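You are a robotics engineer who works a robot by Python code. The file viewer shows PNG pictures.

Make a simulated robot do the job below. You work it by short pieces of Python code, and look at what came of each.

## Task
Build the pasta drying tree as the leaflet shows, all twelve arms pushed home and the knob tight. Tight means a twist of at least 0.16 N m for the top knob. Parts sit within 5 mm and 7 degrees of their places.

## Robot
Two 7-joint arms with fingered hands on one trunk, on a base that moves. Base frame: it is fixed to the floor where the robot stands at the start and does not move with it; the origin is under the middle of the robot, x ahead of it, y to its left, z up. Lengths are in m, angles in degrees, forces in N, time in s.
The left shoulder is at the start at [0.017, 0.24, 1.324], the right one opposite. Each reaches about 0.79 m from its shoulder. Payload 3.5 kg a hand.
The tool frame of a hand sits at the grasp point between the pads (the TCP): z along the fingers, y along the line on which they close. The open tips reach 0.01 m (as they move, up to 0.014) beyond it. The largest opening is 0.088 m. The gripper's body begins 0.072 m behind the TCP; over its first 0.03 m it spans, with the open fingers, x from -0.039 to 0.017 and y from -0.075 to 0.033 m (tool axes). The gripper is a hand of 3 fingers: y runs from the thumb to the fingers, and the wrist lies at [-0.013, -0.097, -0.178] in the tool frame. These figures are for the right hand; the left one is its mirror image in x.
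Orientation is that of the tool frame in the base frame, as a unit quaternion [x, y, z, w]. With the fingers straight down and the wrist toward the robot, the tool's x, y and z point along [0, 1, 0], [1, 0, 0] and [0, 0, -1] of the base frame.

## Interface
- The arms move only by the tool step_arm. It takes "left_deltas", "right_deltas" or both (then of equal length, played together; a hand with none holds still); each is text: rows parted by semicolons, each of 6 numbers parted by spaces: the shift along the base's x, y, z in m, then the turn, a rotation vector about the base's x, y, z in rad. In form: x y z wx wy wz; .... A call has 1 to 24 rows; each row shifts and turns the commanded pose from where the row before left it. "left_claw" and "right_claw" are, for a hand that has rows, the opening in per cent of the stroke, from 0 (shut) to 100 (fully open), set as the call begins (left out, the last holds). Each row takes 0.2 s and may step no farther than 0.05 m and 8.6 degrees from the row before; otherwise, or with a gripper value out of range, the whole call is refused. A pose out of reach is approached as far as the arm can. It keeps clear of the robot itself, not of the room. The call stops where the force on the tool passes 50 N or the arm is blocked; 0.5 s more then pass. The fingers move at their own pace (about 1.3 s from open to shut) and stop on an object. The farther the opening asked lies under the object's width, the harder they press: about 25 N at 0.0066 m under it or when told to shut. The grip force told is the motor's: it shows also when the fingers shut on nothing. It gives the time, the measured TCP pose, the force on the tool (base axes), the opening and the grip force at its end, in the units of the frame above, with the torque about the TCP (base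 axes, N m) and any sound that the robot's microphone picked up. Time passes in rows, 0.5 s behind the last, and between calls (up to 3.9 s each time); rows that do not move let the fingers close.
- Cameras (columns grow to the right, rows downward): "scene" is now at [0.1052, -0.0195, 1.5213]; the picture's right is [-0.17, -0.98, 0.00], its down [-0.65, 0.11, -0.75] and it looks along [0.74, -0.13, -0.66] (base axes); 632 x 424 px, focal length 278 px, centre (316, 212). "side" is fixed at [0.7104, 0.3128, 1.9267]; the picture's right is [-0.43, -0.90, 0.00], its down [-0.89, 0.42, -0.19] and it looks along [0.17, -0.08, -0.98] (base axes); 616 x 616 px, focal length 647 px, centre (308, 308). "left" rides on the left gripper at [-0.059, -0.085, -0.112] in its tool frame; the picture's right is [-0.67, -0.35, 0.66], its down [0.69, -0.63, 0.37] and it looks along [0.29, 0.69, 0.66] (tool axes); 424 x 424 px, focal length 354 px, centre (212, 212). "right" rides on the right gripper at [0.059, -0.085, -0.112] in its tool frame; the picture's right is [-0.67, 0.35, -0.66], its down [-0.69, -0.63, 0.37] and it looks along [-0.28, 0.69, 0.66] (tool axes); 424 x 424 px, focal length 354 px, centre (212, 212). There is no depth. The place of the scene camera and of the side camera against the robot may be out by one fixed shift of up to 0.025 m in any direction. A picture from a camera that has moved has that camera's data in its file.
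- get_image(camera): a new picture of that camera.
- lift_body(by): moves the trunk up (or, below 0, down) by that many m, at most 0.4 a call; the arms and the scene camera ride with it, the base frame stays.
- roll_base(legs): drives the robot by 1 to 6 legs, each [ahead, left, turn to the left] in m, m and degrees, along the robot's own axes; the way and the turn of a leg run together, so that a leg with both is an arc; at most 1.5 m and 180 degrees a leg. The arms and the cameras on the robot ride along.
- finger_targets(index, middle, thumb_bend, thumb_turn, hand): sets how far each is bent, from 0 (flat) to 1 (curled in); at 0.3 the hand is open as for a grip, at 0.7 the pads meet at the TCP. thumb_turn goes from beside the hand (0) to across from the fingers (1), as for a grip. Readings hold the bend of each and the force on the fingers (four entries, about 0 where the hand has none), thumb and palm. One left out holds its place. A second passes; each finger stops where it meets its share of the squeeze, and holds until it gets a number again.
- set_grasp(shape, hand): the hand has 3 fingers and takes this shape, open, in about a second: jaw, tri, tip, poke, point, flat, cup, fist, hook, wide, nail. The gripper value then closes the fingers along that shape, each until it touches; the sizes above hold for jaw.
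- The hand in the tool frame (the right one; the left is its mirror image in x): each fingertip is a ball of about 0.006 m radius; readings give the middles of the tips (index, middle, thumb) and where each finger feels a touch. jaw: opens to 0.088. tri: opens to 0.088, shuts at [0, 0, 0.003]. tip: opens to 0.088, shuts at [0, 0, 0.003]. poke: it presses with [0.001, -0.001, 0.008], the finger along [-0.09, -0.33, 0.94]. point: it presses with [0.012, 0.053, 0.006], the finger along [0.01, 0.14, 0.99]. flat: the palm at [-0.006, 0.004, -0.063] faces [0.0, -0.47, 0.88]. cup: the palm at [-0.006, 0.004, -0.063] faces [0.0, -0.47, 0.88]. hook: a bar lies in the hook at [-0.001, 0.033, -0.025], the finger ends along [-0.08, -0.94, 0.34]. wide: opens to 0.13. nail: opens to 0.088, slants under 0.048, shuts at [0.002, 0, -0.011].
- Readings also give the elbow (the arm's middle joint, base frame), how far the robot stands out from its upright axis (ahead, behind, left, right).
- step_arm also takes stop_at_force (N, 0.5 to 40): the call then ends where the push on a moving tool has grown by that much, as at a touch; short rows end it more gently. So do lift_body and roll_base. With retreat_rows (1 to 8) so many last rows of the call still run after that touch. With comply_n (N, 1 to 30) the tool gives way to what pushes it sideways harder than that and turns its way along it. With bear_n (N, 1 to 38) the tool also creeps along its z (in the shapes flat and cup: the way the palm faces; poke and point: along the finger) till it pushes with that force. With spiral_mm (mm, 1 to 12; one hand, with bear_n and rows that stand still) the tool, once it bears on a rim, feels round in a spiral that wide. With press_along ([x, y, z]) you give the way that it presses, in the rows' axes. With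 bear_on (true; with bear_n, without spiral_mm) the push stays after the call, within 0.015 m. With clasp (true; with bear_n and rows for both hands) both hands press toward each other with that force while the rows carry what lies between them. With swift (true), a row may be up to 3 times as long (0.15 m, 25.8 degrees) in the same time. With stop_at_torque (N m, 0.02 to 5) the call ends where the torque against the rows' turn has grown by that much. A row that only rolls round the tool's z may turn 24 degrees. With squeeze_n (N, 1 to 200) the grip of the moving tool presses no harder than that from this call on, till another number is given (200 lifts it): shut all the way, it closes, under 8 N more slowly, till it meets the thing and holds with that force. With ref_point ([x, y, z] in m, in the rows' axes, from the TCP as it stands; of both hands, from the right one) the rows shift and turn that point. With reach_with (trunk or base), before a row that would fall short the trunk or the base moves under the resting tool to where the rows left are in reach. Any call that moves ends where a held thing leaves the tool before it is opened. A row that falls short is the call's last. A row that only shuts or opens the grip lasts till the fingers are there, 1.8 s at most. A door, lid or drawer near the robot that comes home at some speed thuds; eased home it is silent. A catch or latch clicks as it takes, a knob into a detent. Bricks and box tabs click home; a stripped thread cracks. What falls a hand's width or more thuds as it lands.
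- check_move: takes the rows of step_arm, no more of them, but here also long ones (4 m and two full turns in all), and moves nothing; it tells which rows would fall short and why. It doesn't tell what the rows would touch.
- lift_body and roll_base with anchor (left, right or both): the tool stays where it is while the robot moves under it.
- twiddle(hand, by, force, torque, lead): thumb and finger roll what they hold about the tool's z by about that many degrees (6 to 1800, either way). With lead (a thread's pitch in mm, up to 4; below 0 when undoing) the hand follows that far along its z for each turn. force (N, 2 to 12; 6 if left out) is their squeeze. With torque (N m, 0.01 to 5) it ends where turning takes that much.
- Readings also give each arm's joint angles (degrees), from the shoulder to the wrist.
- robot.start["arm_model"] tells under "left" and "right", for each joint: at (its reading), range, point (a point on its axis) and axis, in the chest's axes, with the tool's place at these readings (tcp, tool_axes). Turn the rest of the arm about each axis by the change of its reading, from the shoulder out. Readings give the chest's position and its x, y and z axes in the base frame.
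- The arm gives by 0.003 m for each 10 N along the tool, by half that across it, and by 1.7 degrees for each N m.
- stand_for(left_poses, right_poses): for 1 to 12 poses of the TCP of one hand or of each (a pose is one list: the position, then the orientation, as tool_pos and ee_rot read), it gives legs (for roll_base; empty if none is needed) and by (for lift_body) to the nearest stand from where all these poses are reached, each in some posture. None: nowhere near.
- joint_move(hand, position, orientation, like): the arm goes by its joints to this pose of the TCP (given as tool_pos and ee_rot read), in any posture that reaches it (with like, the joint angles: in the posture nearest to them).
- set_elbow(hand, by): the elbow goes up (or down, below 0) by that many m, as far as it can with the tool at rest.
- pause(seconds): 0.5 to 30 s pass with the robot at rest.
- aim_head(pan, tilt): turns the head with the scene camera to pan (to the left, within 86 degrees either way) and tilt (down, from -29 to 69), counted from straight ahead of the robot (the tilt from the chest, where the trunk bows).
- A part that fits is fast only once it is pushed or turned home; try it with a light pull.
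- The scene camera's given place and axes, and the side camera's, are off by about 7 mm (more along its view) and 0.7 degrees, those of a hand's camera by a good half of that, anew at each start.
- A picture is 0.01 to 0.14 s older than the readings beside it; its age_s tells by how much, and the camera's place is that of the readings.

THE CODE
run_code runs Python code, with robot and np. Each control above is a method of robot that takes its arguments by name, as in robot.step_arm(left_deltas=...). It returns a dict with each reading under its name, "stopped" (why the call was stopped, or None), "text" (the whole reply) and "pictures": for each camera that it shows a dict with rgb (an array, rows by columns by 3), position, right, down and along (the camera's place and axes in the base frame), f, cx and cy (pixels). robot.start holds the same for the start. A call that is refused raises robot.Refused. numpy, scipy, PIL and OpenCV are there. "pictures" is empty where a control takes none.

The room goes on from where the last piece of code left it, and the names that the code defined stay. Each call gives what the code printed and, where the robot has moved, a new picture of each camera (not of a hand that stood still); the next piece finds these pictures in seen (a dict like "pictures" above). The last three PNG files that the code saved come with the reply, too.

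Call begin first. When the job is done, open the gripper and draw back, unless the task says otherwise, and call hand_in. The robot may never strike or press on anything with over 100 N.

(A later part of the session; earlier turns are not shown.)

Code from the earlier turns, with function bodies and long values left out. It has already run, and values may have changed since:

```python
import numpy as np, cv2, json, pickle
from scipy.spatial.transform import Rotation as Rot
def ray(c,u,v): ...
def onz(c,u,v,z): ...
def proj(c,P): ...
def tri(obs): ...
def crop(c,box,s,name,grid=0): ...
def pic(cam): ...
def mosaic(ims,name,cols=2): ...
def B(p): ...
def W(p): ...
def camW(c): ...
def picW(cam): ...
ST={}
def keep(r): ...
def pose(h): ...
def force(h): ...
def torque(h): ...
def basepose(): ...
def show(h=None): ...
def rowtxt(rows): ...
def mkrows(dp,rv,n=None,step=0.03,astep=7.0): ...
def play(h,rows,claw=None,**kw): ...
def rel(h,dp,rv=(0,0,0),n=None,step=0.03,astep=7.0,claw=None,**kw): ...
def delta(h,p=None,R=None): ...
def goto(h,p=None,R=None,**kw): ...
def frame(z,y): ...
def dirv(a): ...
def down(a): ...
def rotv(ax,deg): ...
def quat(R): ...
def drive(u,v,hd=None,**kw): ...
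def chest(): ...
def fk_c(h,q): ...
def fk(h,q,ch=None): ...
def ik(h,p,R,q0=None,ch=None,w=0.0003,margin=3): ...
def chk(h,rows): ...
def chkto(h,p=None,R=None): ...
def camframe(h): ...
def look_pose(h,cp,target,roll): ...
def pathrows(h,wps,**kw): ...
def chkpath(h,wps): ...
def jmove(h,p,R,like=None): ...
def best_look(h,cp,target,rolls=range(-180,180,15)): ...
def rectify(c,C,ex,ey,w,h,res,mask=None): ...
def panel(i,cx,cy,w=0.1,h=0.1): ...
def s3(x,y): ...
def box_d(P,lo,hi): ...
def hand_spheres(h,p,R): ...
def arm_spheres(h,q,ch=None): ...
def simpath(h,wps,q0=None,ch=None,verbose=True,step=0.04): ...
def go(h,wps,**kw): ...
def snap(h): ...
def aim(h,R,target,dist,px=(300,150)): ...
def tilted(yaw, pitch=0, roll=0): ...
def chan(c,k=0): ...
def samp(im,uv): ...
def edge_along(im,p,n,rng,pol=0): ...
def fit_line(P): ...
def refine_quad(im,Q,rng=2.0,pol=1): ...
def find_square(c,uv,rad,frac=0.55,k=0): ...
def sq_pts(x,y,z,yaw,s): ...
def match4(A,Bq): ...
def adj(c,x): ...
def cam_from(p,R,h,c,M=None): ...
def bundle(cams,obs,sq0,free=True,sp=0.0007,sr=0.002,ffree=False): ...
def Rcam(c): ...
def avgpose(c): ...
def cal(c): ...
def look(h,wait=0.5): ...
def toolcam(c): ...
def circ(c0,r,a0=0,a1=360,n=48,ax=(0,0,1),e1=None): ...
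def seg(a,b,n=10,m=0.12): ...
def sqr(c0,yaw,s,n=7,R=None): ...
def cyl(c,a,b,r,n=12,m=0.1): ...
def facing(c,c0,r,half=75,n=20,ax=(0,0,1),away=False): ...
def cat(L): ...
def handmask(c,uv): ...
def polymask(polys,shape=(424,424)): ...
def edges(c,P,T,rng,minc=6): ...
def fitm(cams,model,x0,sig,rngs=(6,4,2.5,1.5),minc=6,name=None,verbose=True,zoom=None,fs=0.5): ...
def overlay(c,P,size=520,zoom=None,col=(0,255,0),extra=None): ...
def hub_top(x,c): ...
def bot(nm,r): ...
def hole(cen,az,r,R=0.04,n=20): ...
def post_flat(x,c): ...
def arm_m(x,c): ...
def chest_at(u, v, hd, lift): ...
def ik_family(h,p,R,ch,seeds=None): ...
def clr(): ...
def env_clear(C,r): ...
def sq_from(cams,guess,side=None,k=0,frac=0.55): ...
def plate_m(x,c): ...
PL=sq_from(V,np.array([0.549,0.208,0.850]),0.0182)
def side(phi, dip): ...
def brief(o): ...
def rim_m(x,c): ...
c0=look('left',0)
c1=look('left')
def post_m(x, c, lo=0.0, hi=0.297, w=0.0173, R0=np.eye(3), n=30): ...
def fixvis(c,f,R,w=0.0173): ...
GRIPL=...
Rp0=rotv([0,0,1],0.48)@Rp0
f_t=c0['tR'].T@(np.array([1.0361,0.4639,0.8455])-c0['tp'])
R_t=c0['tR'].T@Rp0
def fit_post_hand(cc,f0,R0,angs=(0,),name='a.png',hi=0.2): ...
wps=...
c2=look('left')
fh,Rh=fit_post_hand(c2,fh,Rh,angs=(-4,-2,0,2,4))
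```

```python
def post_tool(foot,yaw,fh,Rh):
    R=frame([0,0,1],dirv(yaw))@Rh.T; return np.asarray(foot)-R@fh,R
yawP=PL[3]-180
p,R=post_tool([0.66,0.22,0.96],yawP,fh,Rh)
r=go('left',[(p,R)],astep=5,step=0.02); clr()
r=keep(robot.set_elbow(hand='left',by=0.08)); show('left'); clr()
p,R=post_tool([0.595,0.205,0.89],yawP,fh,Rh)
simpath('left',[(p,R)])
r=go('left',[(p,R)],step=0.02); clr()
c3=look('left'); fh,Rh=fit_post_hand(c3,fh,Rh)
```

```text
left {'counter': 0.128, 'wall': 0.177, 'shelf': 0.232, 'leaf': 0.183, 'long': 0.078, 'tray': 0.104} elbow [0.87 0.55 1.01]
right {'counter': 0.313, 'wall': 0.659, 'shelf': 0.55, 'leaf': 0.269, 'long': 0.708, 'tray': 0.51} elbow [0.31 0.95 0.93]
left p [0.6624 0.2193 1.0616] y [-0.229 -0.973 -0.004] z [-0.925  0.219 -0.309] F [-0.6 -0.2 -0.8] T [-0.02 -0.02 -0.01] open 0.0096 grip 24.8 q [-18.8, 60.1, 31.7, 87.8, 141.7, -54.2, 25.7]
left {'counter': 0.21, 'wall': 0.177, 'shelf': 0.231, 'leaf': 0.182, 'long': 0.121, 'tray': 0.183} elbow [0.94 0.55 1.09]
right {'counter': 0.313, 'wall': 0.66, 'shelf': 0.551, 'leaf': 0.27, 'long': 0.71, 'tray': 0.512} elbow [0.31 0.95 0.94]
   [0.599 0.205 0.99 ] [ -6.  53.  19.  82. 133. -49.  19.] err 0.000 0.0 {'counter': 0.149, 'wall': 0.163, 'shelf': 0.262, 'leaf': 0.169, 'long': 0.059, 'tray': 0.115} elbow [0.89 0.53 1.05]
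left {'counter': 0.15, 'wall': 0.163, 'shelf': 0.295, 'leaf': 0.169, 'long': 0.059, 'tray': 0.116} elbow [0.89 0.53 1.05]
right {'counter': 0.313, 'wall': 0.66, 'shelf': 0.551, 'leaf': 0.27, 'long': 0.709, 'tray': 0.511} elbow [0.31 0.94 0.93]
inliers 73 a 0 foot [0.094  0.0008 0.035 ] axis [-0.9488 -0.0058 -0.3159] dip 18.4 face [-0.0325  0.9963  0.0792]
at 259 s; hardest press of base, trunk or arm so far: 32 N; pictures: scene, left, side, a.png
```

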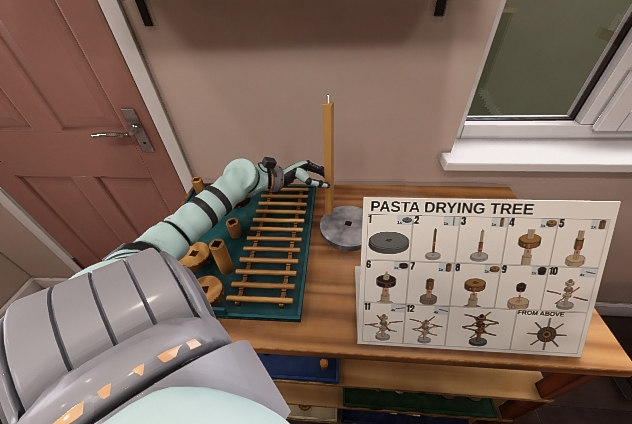

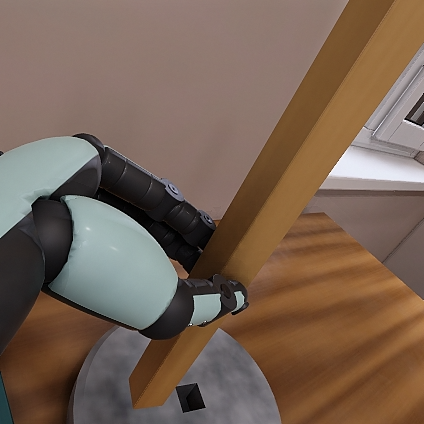

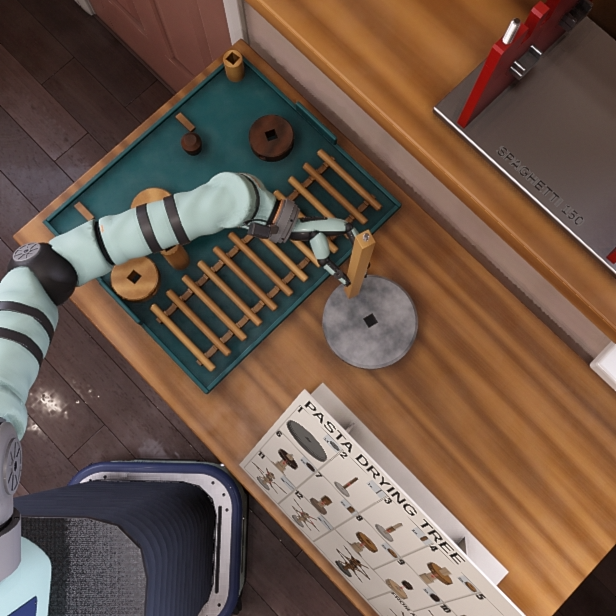

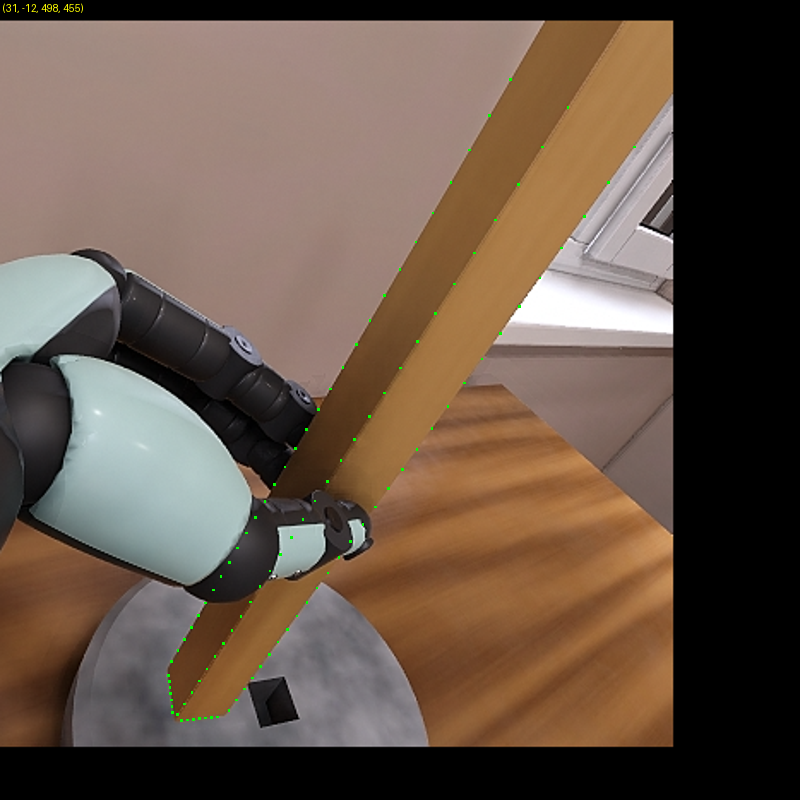

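```python
PL3=sq_from([c3],np.r_[PL[:2],0.85],0.0183)
foot=c3['tp']+c3['tR']@fh; print('foot',foot,'axis',c3['tR']@Rh[:,2])
d=np.r_[PL3[:2]+0.04*dirv(-15)[:2],PL3[2]+0.008]-foot
r=rel('left',d,n=4)
r=rel('left',[0,0,-0.014],n=14,stop_at_force=2.5); show('left')
c4=look('left'); print('foot',c4['tp']+c4['tR']@fh, ST['left_mean force'])
crop(c4,(110,330,240,424),8,'b.png',10)
```

```text
square [ 0.5452  0.2077  0.8504 76.9237  0.0183] views 1 rms 0.04
foot [0.5957 0.2043 0.8886] axis [-0.0018  0.0074  1.    ]
STOPPED: stopped in row 14 (left hand): the force on the tool changed by as much as was asked; the commanded pose now lies on the row's line, as far along as the tool got
left p [0.5877 0.1963 0.9479] y [-0.238 -0.971  0.001] z [-0.921  0.225 -0.319] F [ 0.1 -0.4  1.3] T [-0.01  0.01  0.04] open 0.0098 grip 25.3 q [-0.8, 48.6, 17.2, 74.0, 132.9, -52.2, 13.7]
foot [0.5846 0.1966 0.8473] [0.1, -0.08, 0.98]
at 264 s; hardest press of base, trunk or arm so far: 32 N; pictures: scene, left, side, b.png
```

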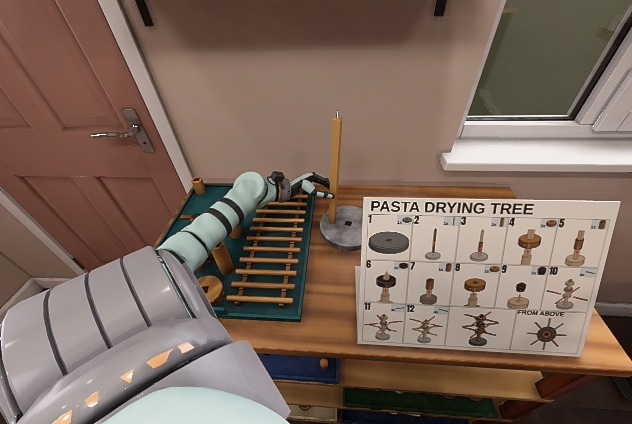

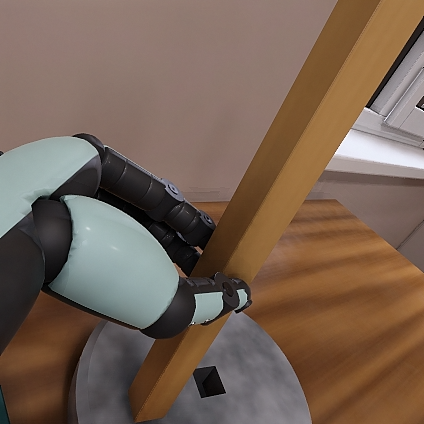

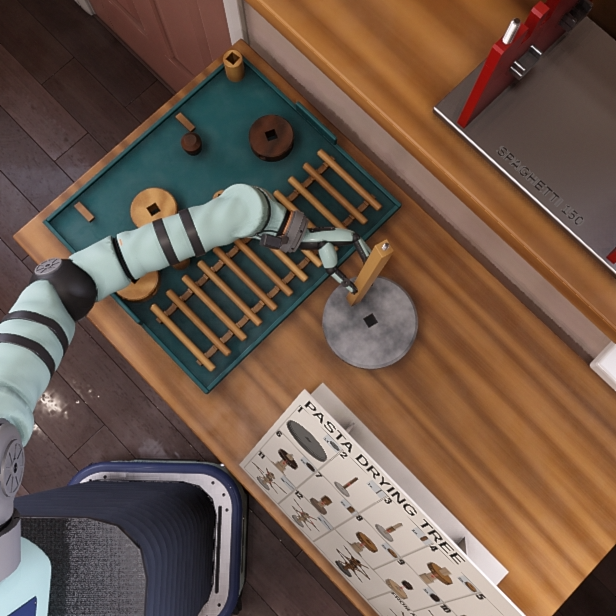

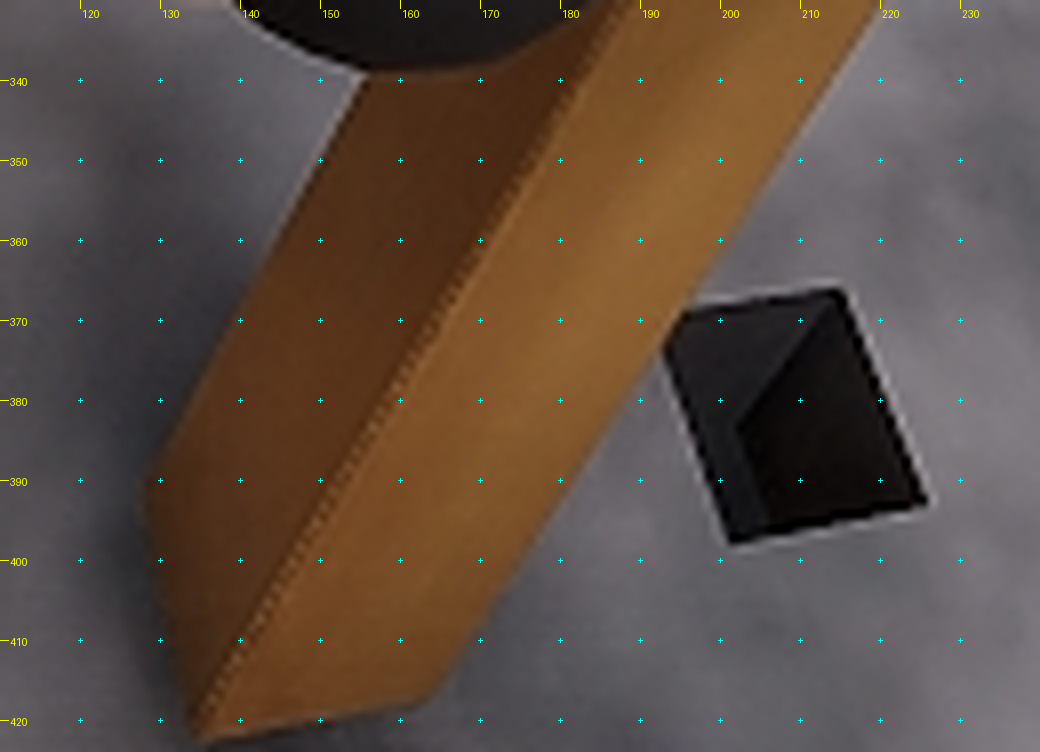

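```python
def postc_m(x,c,lo=0.0,hi=0.2,w=0.0176,ch=0.0008,R0=np.eye(3),n=30,top=False):
    R=Rot.from_rotvec(x[3:6]).as_matrix()@R0; f=np.asarray(x[:3]); L=[]
    N=[np.array(v,float) for v in([1,0,0],[0,1,0],[-1,0,0],[0,-1,0])]; vis=c['vis']; Z=np.array([0,0,1.])
    for k in range(4):
        a,b=N[k],N[(k+1)%4]; va,vb=vis[k],vis[(k+1)%4]
        pa=a*w/2+b*(w/2-ch); pb=b*w/2+a*(w/2-ch)
        cs=[(pa+pb)/2] if (va and vb) else ([pb] if va else ([pa] if vb else []))
        for cor in cs:
            if va and vb: continue
            L.append(seg(f+R@(cor+Z*lo),f+R@(cor+Z*hi),n,0.02))
        if va:
            e1=a*w/2+b*w/2; e2=a*w/2-b*w/2
            if lo==0: L.append(seg(f+R@(e1+Z*ch),f+R@(e2+Z*ch),9,0.15))
    return cat(L)
c4['mask']=polymask([[(0,145),(85,128),(165,160),(220,215),(190,272),(240,270),(256,300),(238,322),(190,335),(160,346),(50,305),(0,365)]])
H4=fitm([c4],lambda x,c: sqr(np.r_[x[:2],0.8504],x[2],x[3],9),[PL3[0],PL3[1],PL3[3],0.0183],[.003,.003,2,.0005],rngs=(4,2,1.5))
for p in [(128,391),(134.5,423),(164.5,417)]: print(onz(c4,*p,0.8508))
Rw=frame([0,0,1],dirv(yawP))
cc=fixvis(c4,np.array([0.583,0.197,0.85]),Rw)
m=lambda x,c: postc_m(np.r_[x[:2],0.8504,x[2:5]],c,w=x[5],R0=rotv(dirv(yawP),-2)@Rw)
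f0=(onz(c4,128,391,0.8508)+onz(c4,164.5,417,0.8508))/2
xw=fitm([cc],m,[f0[0],f0[1],0,0,0,0.0176],[.003,.003,.05,.05,.05,.0005],rngs=(12,8,4,2,1.5))
Rpw=Rot.from_rotvec(xw[2:5]).as_matrix()@rotv(dirv(yawP),-2)@Rw; print(Rpw, np.degrees(np.arctan2(Rpw[1,1],Rpw[0,1]))%90)
overlay(cc,m(xw,cc)[0],900).save('a.png')
```

```text
fit [ 0.5453  0.2074 77.0008  0.0182] sd [0.0001 0.0001 0.8094 0.0001] n 36 med|r| 0.03 inl 1.00
[0.5954 0.1935 0.8508]
[0.5993 0.2099 0.8508]
[0.5828 0.2141 0.8508]
fit [ 0.5893  0.2038  0.0466 -0.0701 -0.0273  0.0179] sd [0.0001 0.0001 0.003  0.0047 0.0234 0.0001] n 64 med|r| 0.07 inl 0.98
[[-0.9669 -0.2523 -0.0369]
 [ 0.2541 -0.9657 -0.0544]
 [-0.0219 -0.062   0.9978]] 75.35525662038916
at 264 s; hardest press of base, trunk or arm so far: 32 N; pictures: a.png
```

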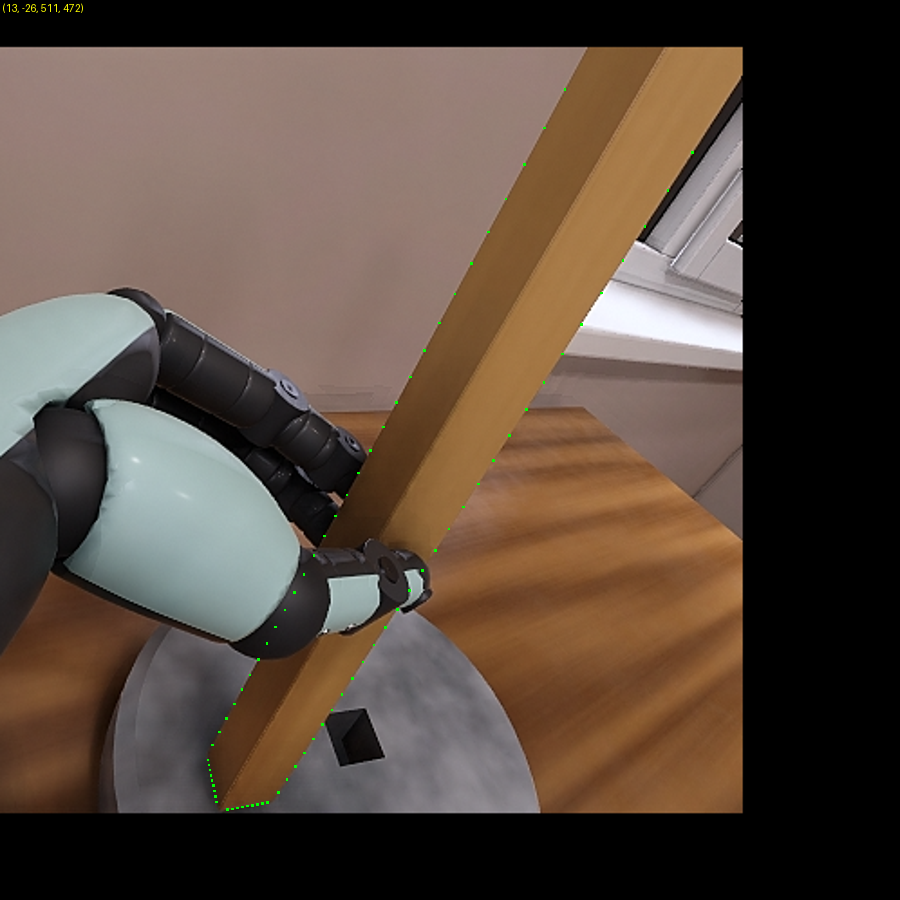

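```python
r=rel('left',[0,0,0.006],n=3); c5=look('left'); c5['mask']=c4['mask']; show('left'); print(ST['left_finger forces'],ST['left_fingertips'],ST['left_touch'])
def fit_post_w(c,f0,R0,w=0.0177,name='a.png',rngs=(12,8,4,2,1.5),zfix=None):
    cc=fixvis(c,f0,R0); m=lambda x,c: postc_m(x,c,w=w,R0=R0)
    x=fitm([cc],m,np.r_[f0,0,0,0],[.004,.004,.004 if zfix is None else 1e-6,.05,.05,.03],rngs=rngs)
    R=Rot.from_rotvec(x[3:]).as_matrix()@R0; print('foot',x[:3],'axis',R[:,2],'yaw %.1f'%(np.degrees(np.arctan2(R[1,1],R[0,1]))%90))
    if name: overlay(cc,m(x,cc)[0],800).save(name)
    return x[:3],R
f5,R5=fit_post_w(c5,np.r_[xw[:2]-[0.002,0.003],0.855],rotv([1,0,0],1.5)@Rw)
H5=fitm([c5],lambda x,c: sqr(x[:3],x[3],0.0182,9),[H4[0],H4[1],0.8504,H4[2]],[.003,.003,.003,2],rngs=(4,2,1.5))
print('in hand',c5['tR'].T@(f5-c5['tp']),c5['tR'].T@R5[:,2])
```

```text
left p [0.5874 0.1982 0.9537] y [-0.238 -0.971  0.001] z [-0.921  0.225 -0.319] F [-0.  -0.4 -0.3] T [-0.02 -0.   -0.01] open 0.0099 grip 25.2 q [-1.3, 49.1, 17.2, 75.1, 132.7, -51.7, 14.6]
[16.6, 7.4, 0.0, 0.0, 24.1, 0.0] [[-0.0053, 0.0105, 0.0041], [0.0106, 0.0125, 0.0032], [0.001, -0.0131, 0.0016]] [[-0.005, 0.0074, 0.003], [0.0104, 0.0087, 0.0026], [0.0007, -0.0109, 0.0014]]
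fit [ 0.585   0.1946  0.857  -0.0886  0.022  -0.0801] sd [0.0007 0.0005 0.0014 0.003  0.0048 0.0181] n 61 med|r| 0.07 inl 0.97
foot [0.585  0.1946 0.857 ] axis [0.0234 0.0615 0.9978] yaw 72.2
fit [ 0.546   0.2087  0.8508 76.9637] sd [0.0009 0.0003 0.0011 0.7834] n 36 med|r| 0.07 inl 1.00
in hand [0.0902 0.0042 0.0324] [-0.943  -0.064  -0.3265]
at 265 s; hardest press of base, trunk or arm so far: 32 N; pictures: scene, left, side, a.png
```

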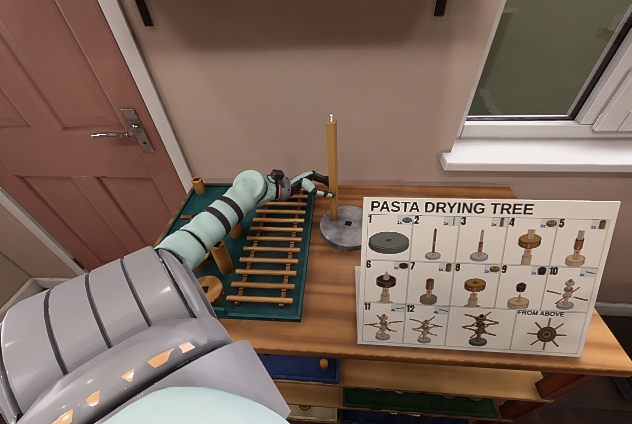

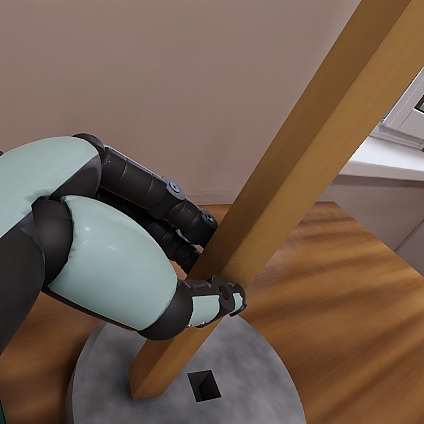

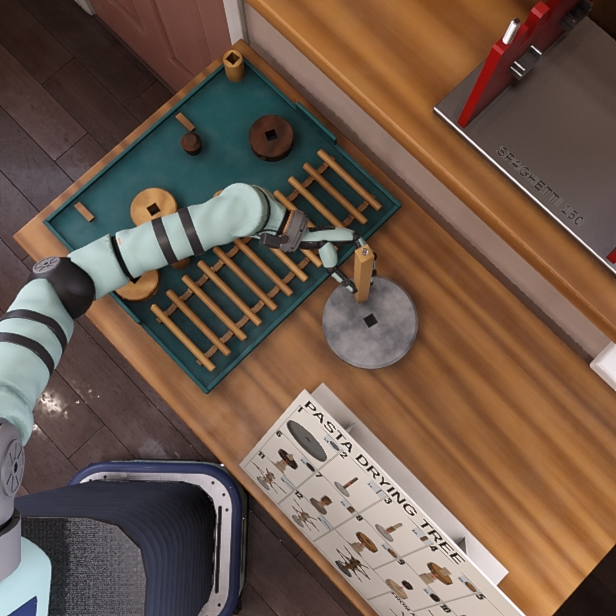

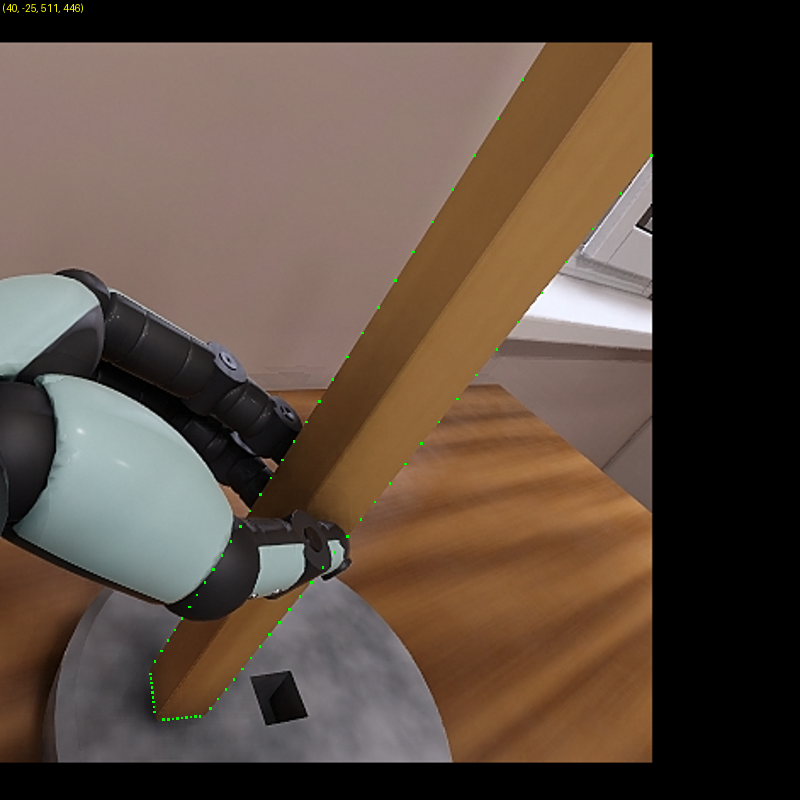

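```python
def postc_m(x,c,lo=0.0,hi=0.2,w=0.0177,ch=0.0008,R0=np.eye(3),n=30):
    R=Rot.from_rotvec(x[3:6]).as_matrix()@R0; f=np.asarray(x[:3]); L=[]
    N=[np.array(v,float) for v in([1,0,0],[0,1,0],[-1,0,0],[0,-1,0])]; vis=c['vis']; Z=np.array([0,0,1.])
    for k in range(4):
        a,b=N[k],N[(k+1)%4]; va,vb=vis[k],vis[(k+1)%4]
        pa=a*w/2+b*(w/2-ch); pb=b*w/2+a*(w/2-ch)
        cs=[pa] if (va and vb) else ([pb] if va else ([pa] if vb else []))
        for cor in cs: L.append(seg(f+R@(cor+Z*lo),f+R@(cor+Z*hi),n,0.02))
        if va and lo==0:
            e1=a*w/2+b*w/2; e2=a*w/2-b*w/2; L.append(seg(f+R@(e1+Z*ch),f+R@(e2+Z*ch),9,0.15))
    return cat(L)
f5,R5=fit_post_w(c5,f5,R5,rngs=(4,2,1.5),name=None)
Rgoal=frame([0,0,1],dirv(77-180))
rv=Rot.from_matrix(Rgoal@R5.T).as_rotvec(); print(np.degrees(rv))
r=rel('left',[0,0,0.002],rv,n=6,ref_point=f5-c5['tp'])
c6=look('left'); c6['mask']=c4['mask']
f6,R6=fit_post_w(c6,f5+[0,0,0.002],Rgoal)
H6=fitm([c6],lambda x,c: sqr(x[:3],x[3],0.0182,9),H5,[.003,.003,.003,2],rngs=(4,2,1.5))
```

```text
fit [0.585  0.1946 0.8571 0.0001 0.0004 0.0115] sd [0.0007 0.0004 0.0013 0.0027 0.0048 0.004 ] n 83 med|r| 0.10 inl 0.93
foot [0.585  0.1946 0.8571] axis [0.0231 0.0616 0.9978] yaw 72.9
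[ 3.581  -1.1976  4.1289]
fit [0.5841 0.1957 0.8593 0.0166 0.0069 0.0059] sd [0.0006 0.0004 0.0013 0.0028 0.0042 0.0038] n 86 med|r| 0.07 inl 0.93
foot [0.5841 0.1957 0.8593] axis [ 0.007  -0.0166  0.9998] yaw 77.3
fit [ 0.5455  0.2083  0.851  76.7946] sd [0.0008 0.0003 0.0012 0.7802] n 36 med|r| 0.10 inl 1.00
at 267 s; hardest press of base, trunk or arm so far: 32 N; pictures: scene, left, side, a.png
```

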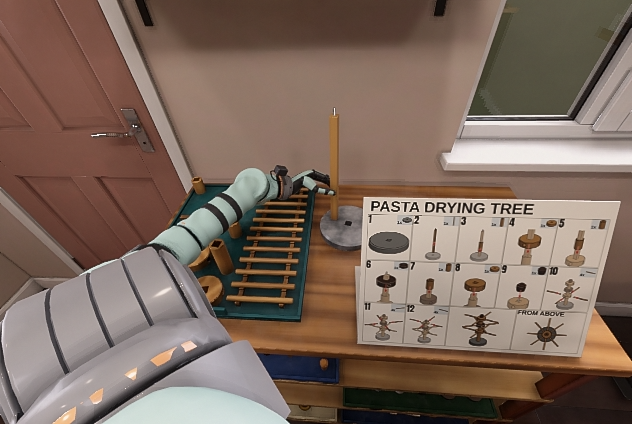

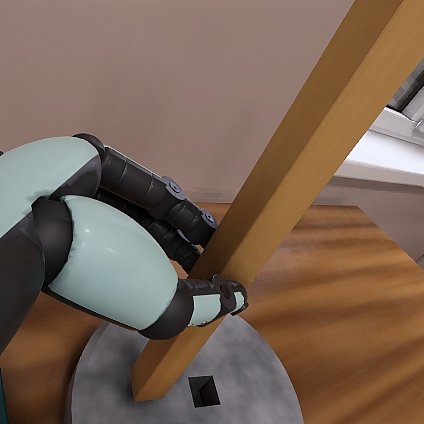

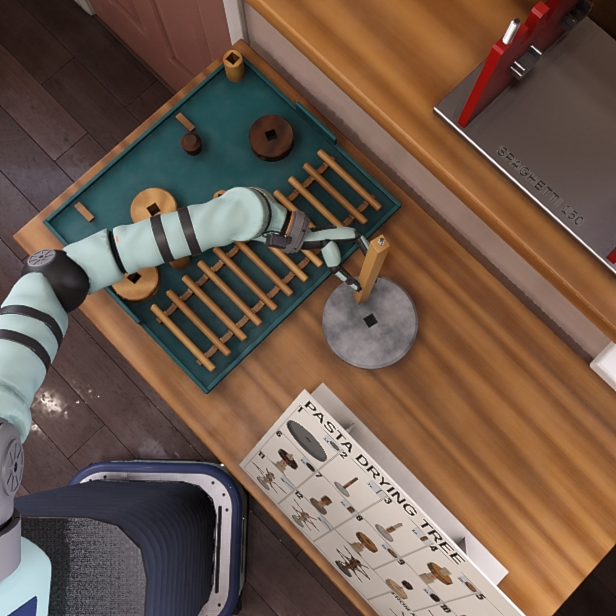

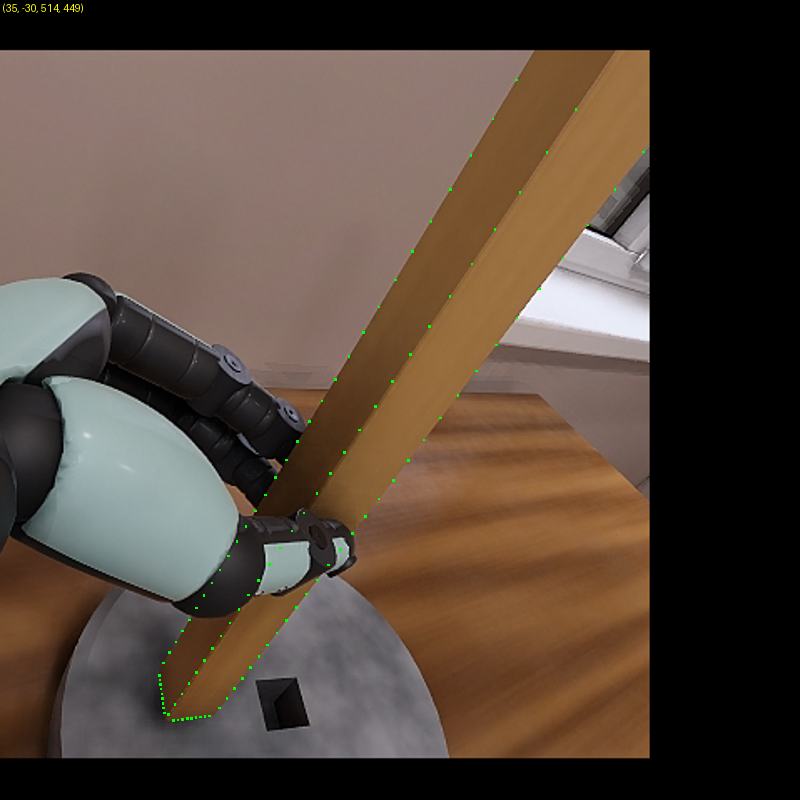

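```python
d=np.r_[H6[:2],H6[2]+0.005]-f6
r=rel('left',d,n=8)
c7=look('left'); c7['mask']=c4['mask']
f7,R7=fit_post_w(c7,np.r_[H6[:2],H6[2]+0.005],R6,name=None,rngs=(4,2,1.5))
def near_edges(x,c):
    Q=sq_pts(x[0],x[1],H6[2],H6[3],0.0182); L=[]
    for i in range(4):
        m=(Q[i]+Q[(i+1)%4])/2
        if (m-Q.mean(0))@(c['position']-m)>0: L.append(seg(Q[i],Q[(i+1)%4],9,0.15))
    return cat(L)
h7=fitm([c7],near_edges,H6[:2],[.002,.002],rngs=(2,1.5,1.2))
print('offset hole-foot',h7-f7[:2])
overlay(c7,near_edges(h7,c7)[0],800,zoom=80,extra=sqr(f7+[0,0,0.0008],0,0.0177,9,R=R7)[0]).save('a.png')
```

```text
fit [ 0.5466  0.2114  0.8555  0.0101  0.0213 -0.0082] sd [0.0016 0.001  0.0034 0.0069 0.0094 0.0096] n 48 med|r| 0.73 inl 0.56
foot [0.5466 0.2114 0.8555] axis [ 0.028  -0.0268  0.9992] yaw 76.8
fit [0.544  0.2097] sd [0.0001 0.0003] n 12 med|r| 0.14 inl 0.92
offset hole-foot [-0.0026 -0.0016]
at 269 s; hardest press of base, trunk or arm so far: 32 N; pictures: scene, left, side, a.png
```

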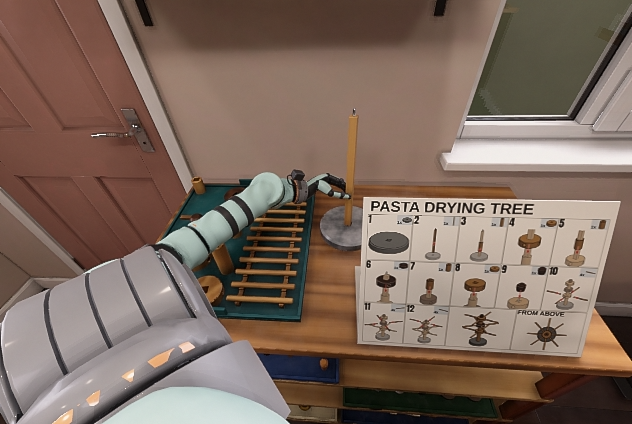

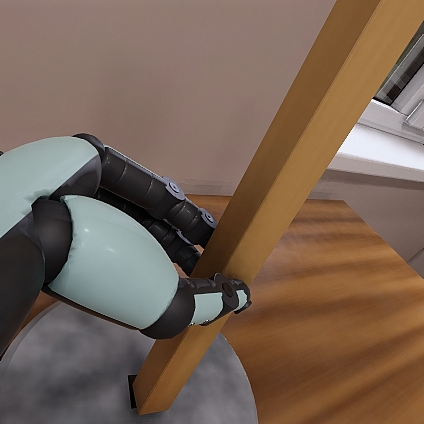

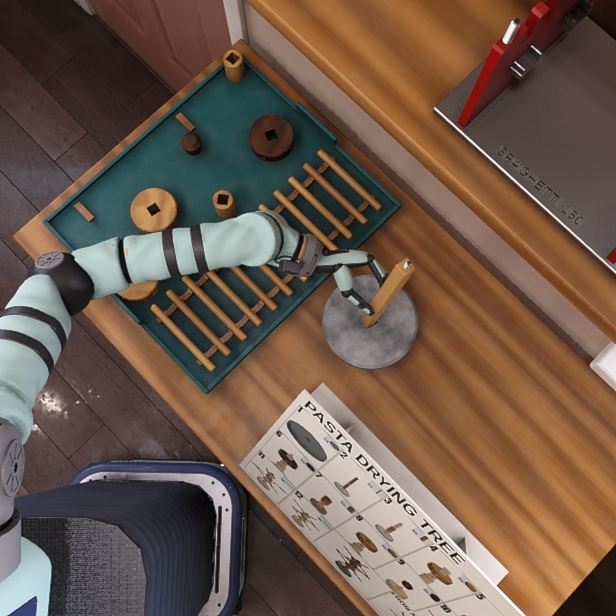

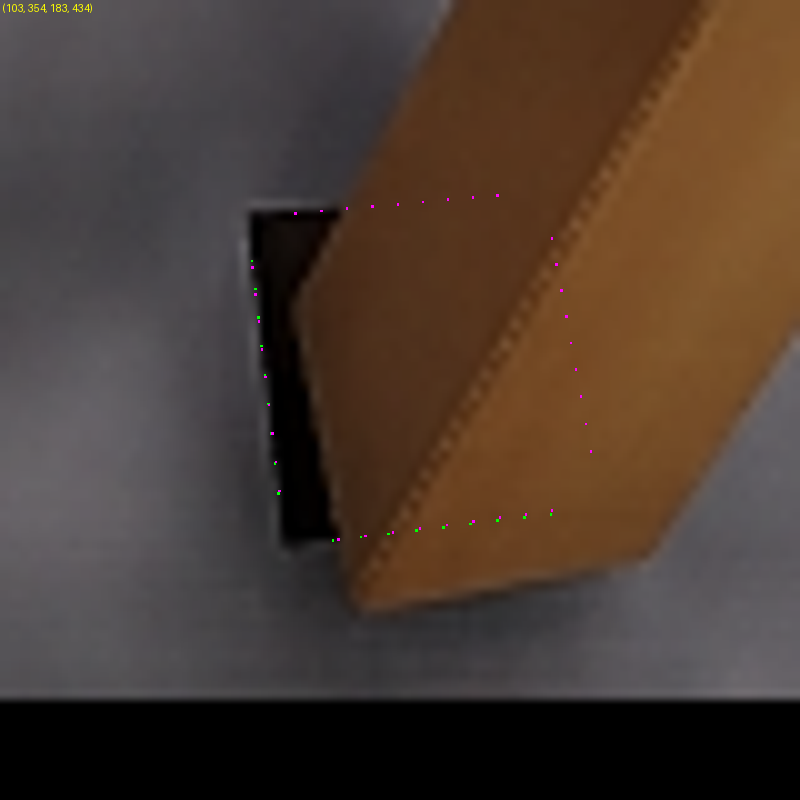

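```python
f7,R7=fit_post_w(c7,np.r_[0.547,0.215,0.856],rotv([1,0,0],4)@Rgoal,rngs=(12,8,4,2,1.5),name='b.png')
def hole_vis(x,c):
    Q=sq_pts(x[0],x[1],H6[2],H6[3],0.0182); uv=proj(c,Q); s=uv.sum(1)*0+uv[:,0]
    i_tl=np.argmin(uv[:,0]+uv[:,1]); i_bl=np.argmin(uv[:,0]-uv[:,1]); i_tr=np.argmax(uv[:,0]-uv[:,1]); i_br=np.argmax(uv.sum(1))
    return cat([seg(Q[i_tl],Q[i_bl],9,0.1),seg(Q[i_tl],Q[i_tl]+0.25*(Q[i_tr]-Q[i_tl]),4,0.25),seg(Q[i_bl],Q[i_bl]+0.17*(Q[i_br]-Q[i_bl]),3,0.3)])
h7=fitm([c7],hole_vis,h7,[.002,.002],rngs=(2,1.5,1.2))
print('offset hole-foot',h7-f7[:2], 'in hand',c7['tR'].T@(f7-c7['tp']),c7['tR'].T@R7[:,2]); print(ST['left_fingertips'],ST['left_finger forces'])
overlay(c7,hole_vis(h7,c7)[0],800,zoom=80,extra=sqr(f7+[0,0,0.0008],0,0.0177,9,R=R7)[0]).save('a.png')
```

```text
fit [ 0.5457  0.2159  0.8568  0.019  -0.0106  0.0388] sd [0.0006 0.0003 0.0012 0.003  0.0043 0.0037] n 89 med|r| 0.07 inl 0.92
foot [0.5457 0.2159 0.8568] axis [-0.0075 -0.0889  0.996 ] yaw 79.2
fit [0.544  0.2097] sd [0.0001 0.0001] n 16 med|r| 0.07 inl 1.00
offset hole-foot [-0.0016 -0.0063] in hand [ 0.0892 -0.0048  0.0328] [-0.9436  0.0269 -0.33  ]
[[-0.0053, 0.0116, 0.0044], [0.0104, 0.0112, 0.0027], [-0.001, -0.0124, 0.0017]] [17.5, 6.4, 0.0, 0.0, 23.9, 0.0]
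at 269 s; hardest press of base, trunk or arm so far: 32 N; pictures: b.png, a.png
```

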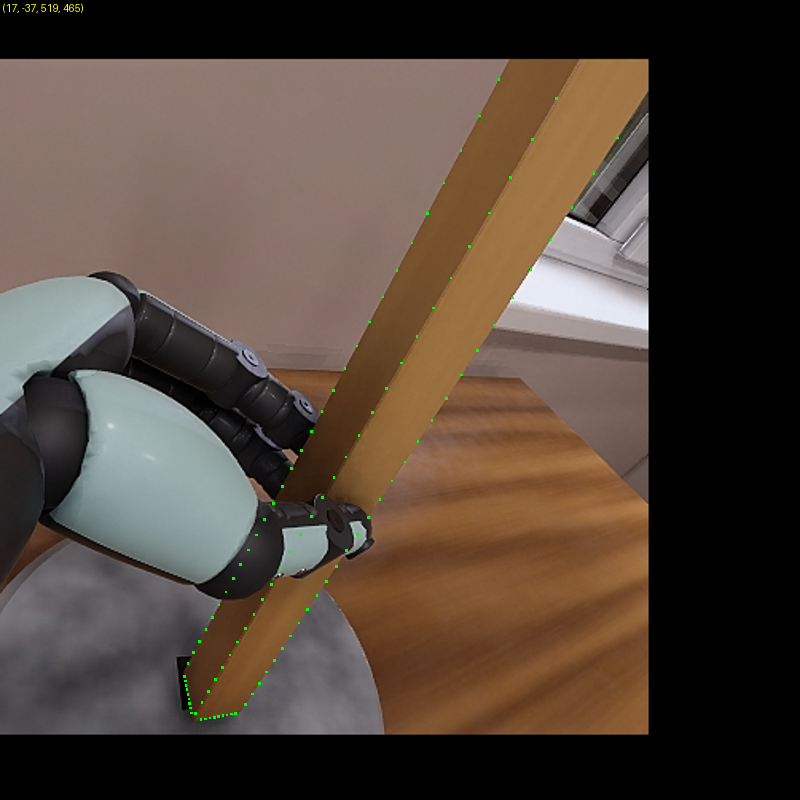

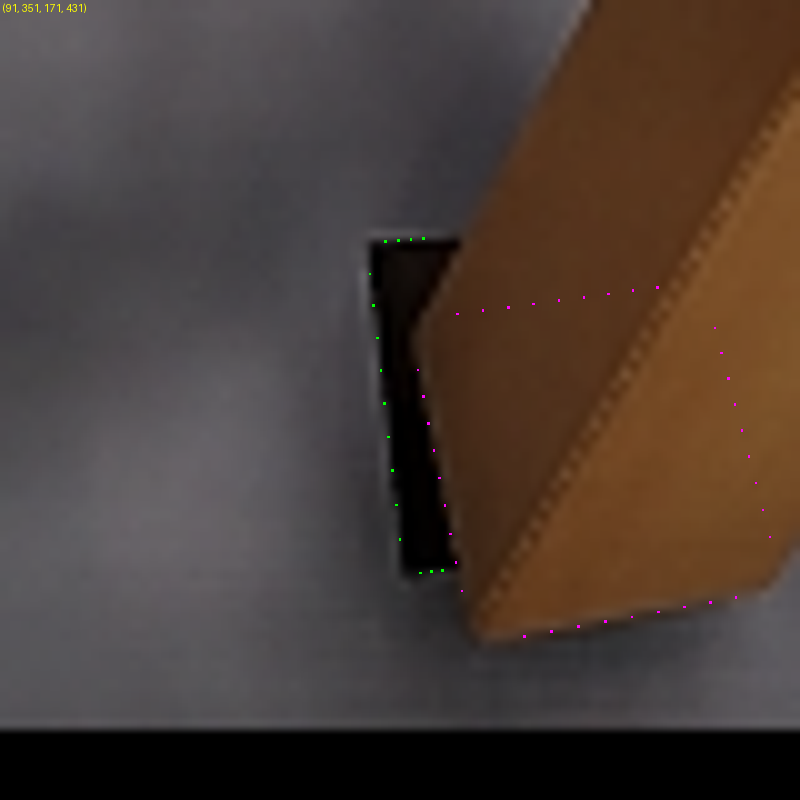

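```python
Rg2=rotv(dirv(-13),3.0)@Rgoal; print(Rg2[:,2])
rv=Rot.from_matrix(Rg2@R7.T).as_rotvec(); print(np.degrees(rv))
r=rel('left',np.r_[h7-f7[:2],-0.001],rv,n=8,ref_point=f7-c7['tp'])
def meas_foot(f,R,name='a.png'):
    c=look('left'); c['mask']=c4['mask']
    f,R=fit_post_w(c,f,R,rngs=(8,4,2,1.5),name=None)
    def hv(x,c):
        Q=sq_pts(x[0],x[1],H6[2],H6[3],0.0182); uv=proj(c,Q)
        i_tl=np.argmin(uv[:,0]+uv[:,1]); i_bl=np.argmin(uv[:,0]-uv[:,1]); i_br=np.argmax(uv.sum(1))
        return cat([seg(Q[i_tl],Q[i_bl],9,0.1),seg(Q[i_bl],Q[i_br],9,0.1)])
    h=fitm([c],hv,h7,[.002,.002],rngs=(1.5,1.2,1.0))
    print('offset hole-foot',h-f[:2],'height',f[2]-H6[2])
    overlay(c,hv(h,c)[0],800,zoom=70,extra=sqr(f+[0,0,0.0008],0,0.0177,9,R=R)[0]).save(name)
    return c,f,R,h
c8,f8,R8,h8=meas_foot(np.r_[h7,f7[2]-0.001],Rg2)
```

```text
[-0.0118 -0.051   0.9986]
[-2.1543 -0.0879 -2.2611]
fit [ 0.542   0.2063  0.842  -0.0368  0.0088 -0.0059] sd [0.0026 0.0015 0.0054 0.0108 0.0173 0.0105] n 45 med|r| 0.36 inl 0.58
foot [0.542  0.2063 0.842 ] axis [-0.0032 -0.0141  0.9999] yaw 76.7
fit [0.5454 0.2082] sd [0.0001 0.0001] n 18 med|r| 0.12 inl 1.00
offset hole-foot [0.0035 0.0019] height -0.009017447200937778
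at 272 s; hardest press of base, trunk or arm so far: 32 N; pictures: scene, left, side, a.png
```

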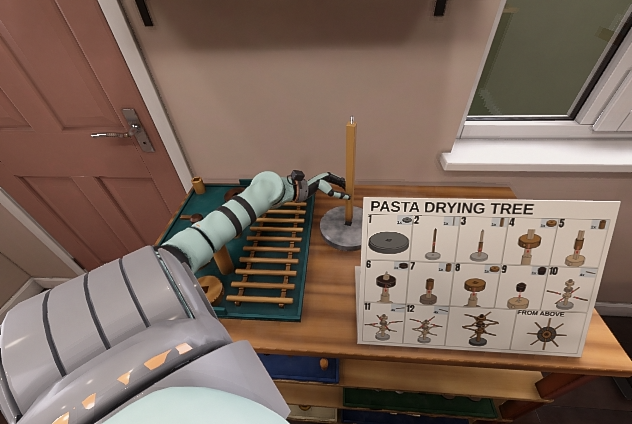

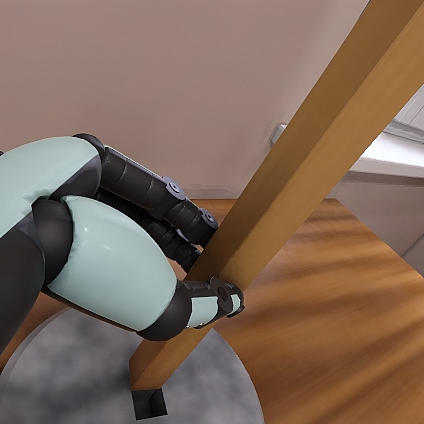

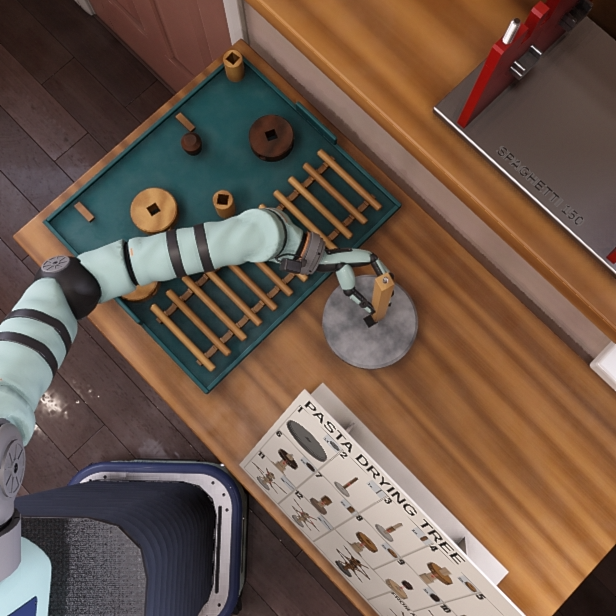

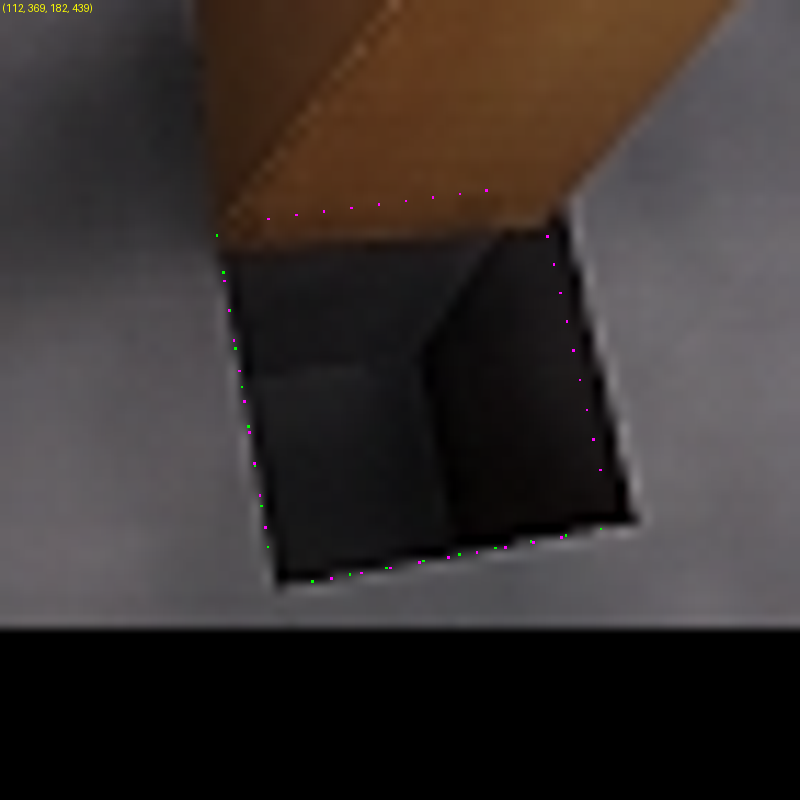

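```python
ims=[]
for i in range(6):
    c=look('left',0.5+0.13*i); ims.append(crop(c,(90,300,250,424),3,None)); print(ST['clock'],ST['left_fingertips'],ST['left_finger forces'],ST['left_touch'])
mosaic(ims,'a.png',3)
```

```text
272.3 [[-0.0056, 0.0098, 0.003], [0.0107, 0.012, 0.0037], [0.001, -0.0128, 0.0017]] [16.1, 7.9, 0.1, 0.0, 24.0, 0.0] [[-0.0052, 0.0082, 0.0032], [0.0109, 0.0092, 0.0021], [0.0013, -0.0104, 0.0016]]
272.9 [[-0.0056, 0.0098, 0.003], [0.0107, 0.012, 0.0037], [0.001, -0.0128, 0.0017]] [16.2, 7.9, 0.0, 0.1, 24.0, 0.0] [[-0.0047, 0.0076, 0.0033], [0.0111, 0.0084, 0.0027], [0.0006, -0.0103, 0.0023]]
273.7 [[-0.0056, 0.0098, 0.003], [0.0107, 0.012, 0.0037], [0.001, -0.0128, 0.0017]] [16.0, 7.9, 0.0, 0.0, 24.1, 0.1] [[-0.0054, 0.0088, 0.0038], [0.0116, 0.0088, 0.003], [0.0008, -0.0103, 0.0019]]
274.6 [[-0.0056, 0.0098, 0.003], [0.0095, 0.0112, 0.0022], [-0.0006, -0.0138, 0.0024]] [17.7, 6.5, 0.1, 0.1, 24.1, 0.0] [[-0.0055, 0.0087, 0.0031], [0.0103, 0.0067, 0.0017], [-0.0014, -0.0099, 0.0021]]
275.6 [[-0.0061, 0.0104, 0.0037], [0.0099, 0.0121, 0.0033], [-0.0013, -0.0127, 0.0018]] [17.0, 7.1, 0.0, 0.0, 24.1, 0.0] [[-0.0057, 0.0087, 0.0028], [0.01, 0.0079, 0.0022], [-0.0019, -0.0097, 0.0016]]
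276.7 [[-0.0061, 0.0104, 0.0037], [0.0099, 0.0121, 0.0033], [-0.0013, -0.0127, 0.0018]] [16.9, 7.1, 0.1, 0.1, 24.0, 0.0] [[-0.0061, 0.0079, 0.0026], [0.0101, 0.0084, 0.0019], [-0.001, -0.0095, 0.0017]]
at 277 s; hardest press of base, trunk or arm so far: 32 N; pictures: scene, side, a.png
```

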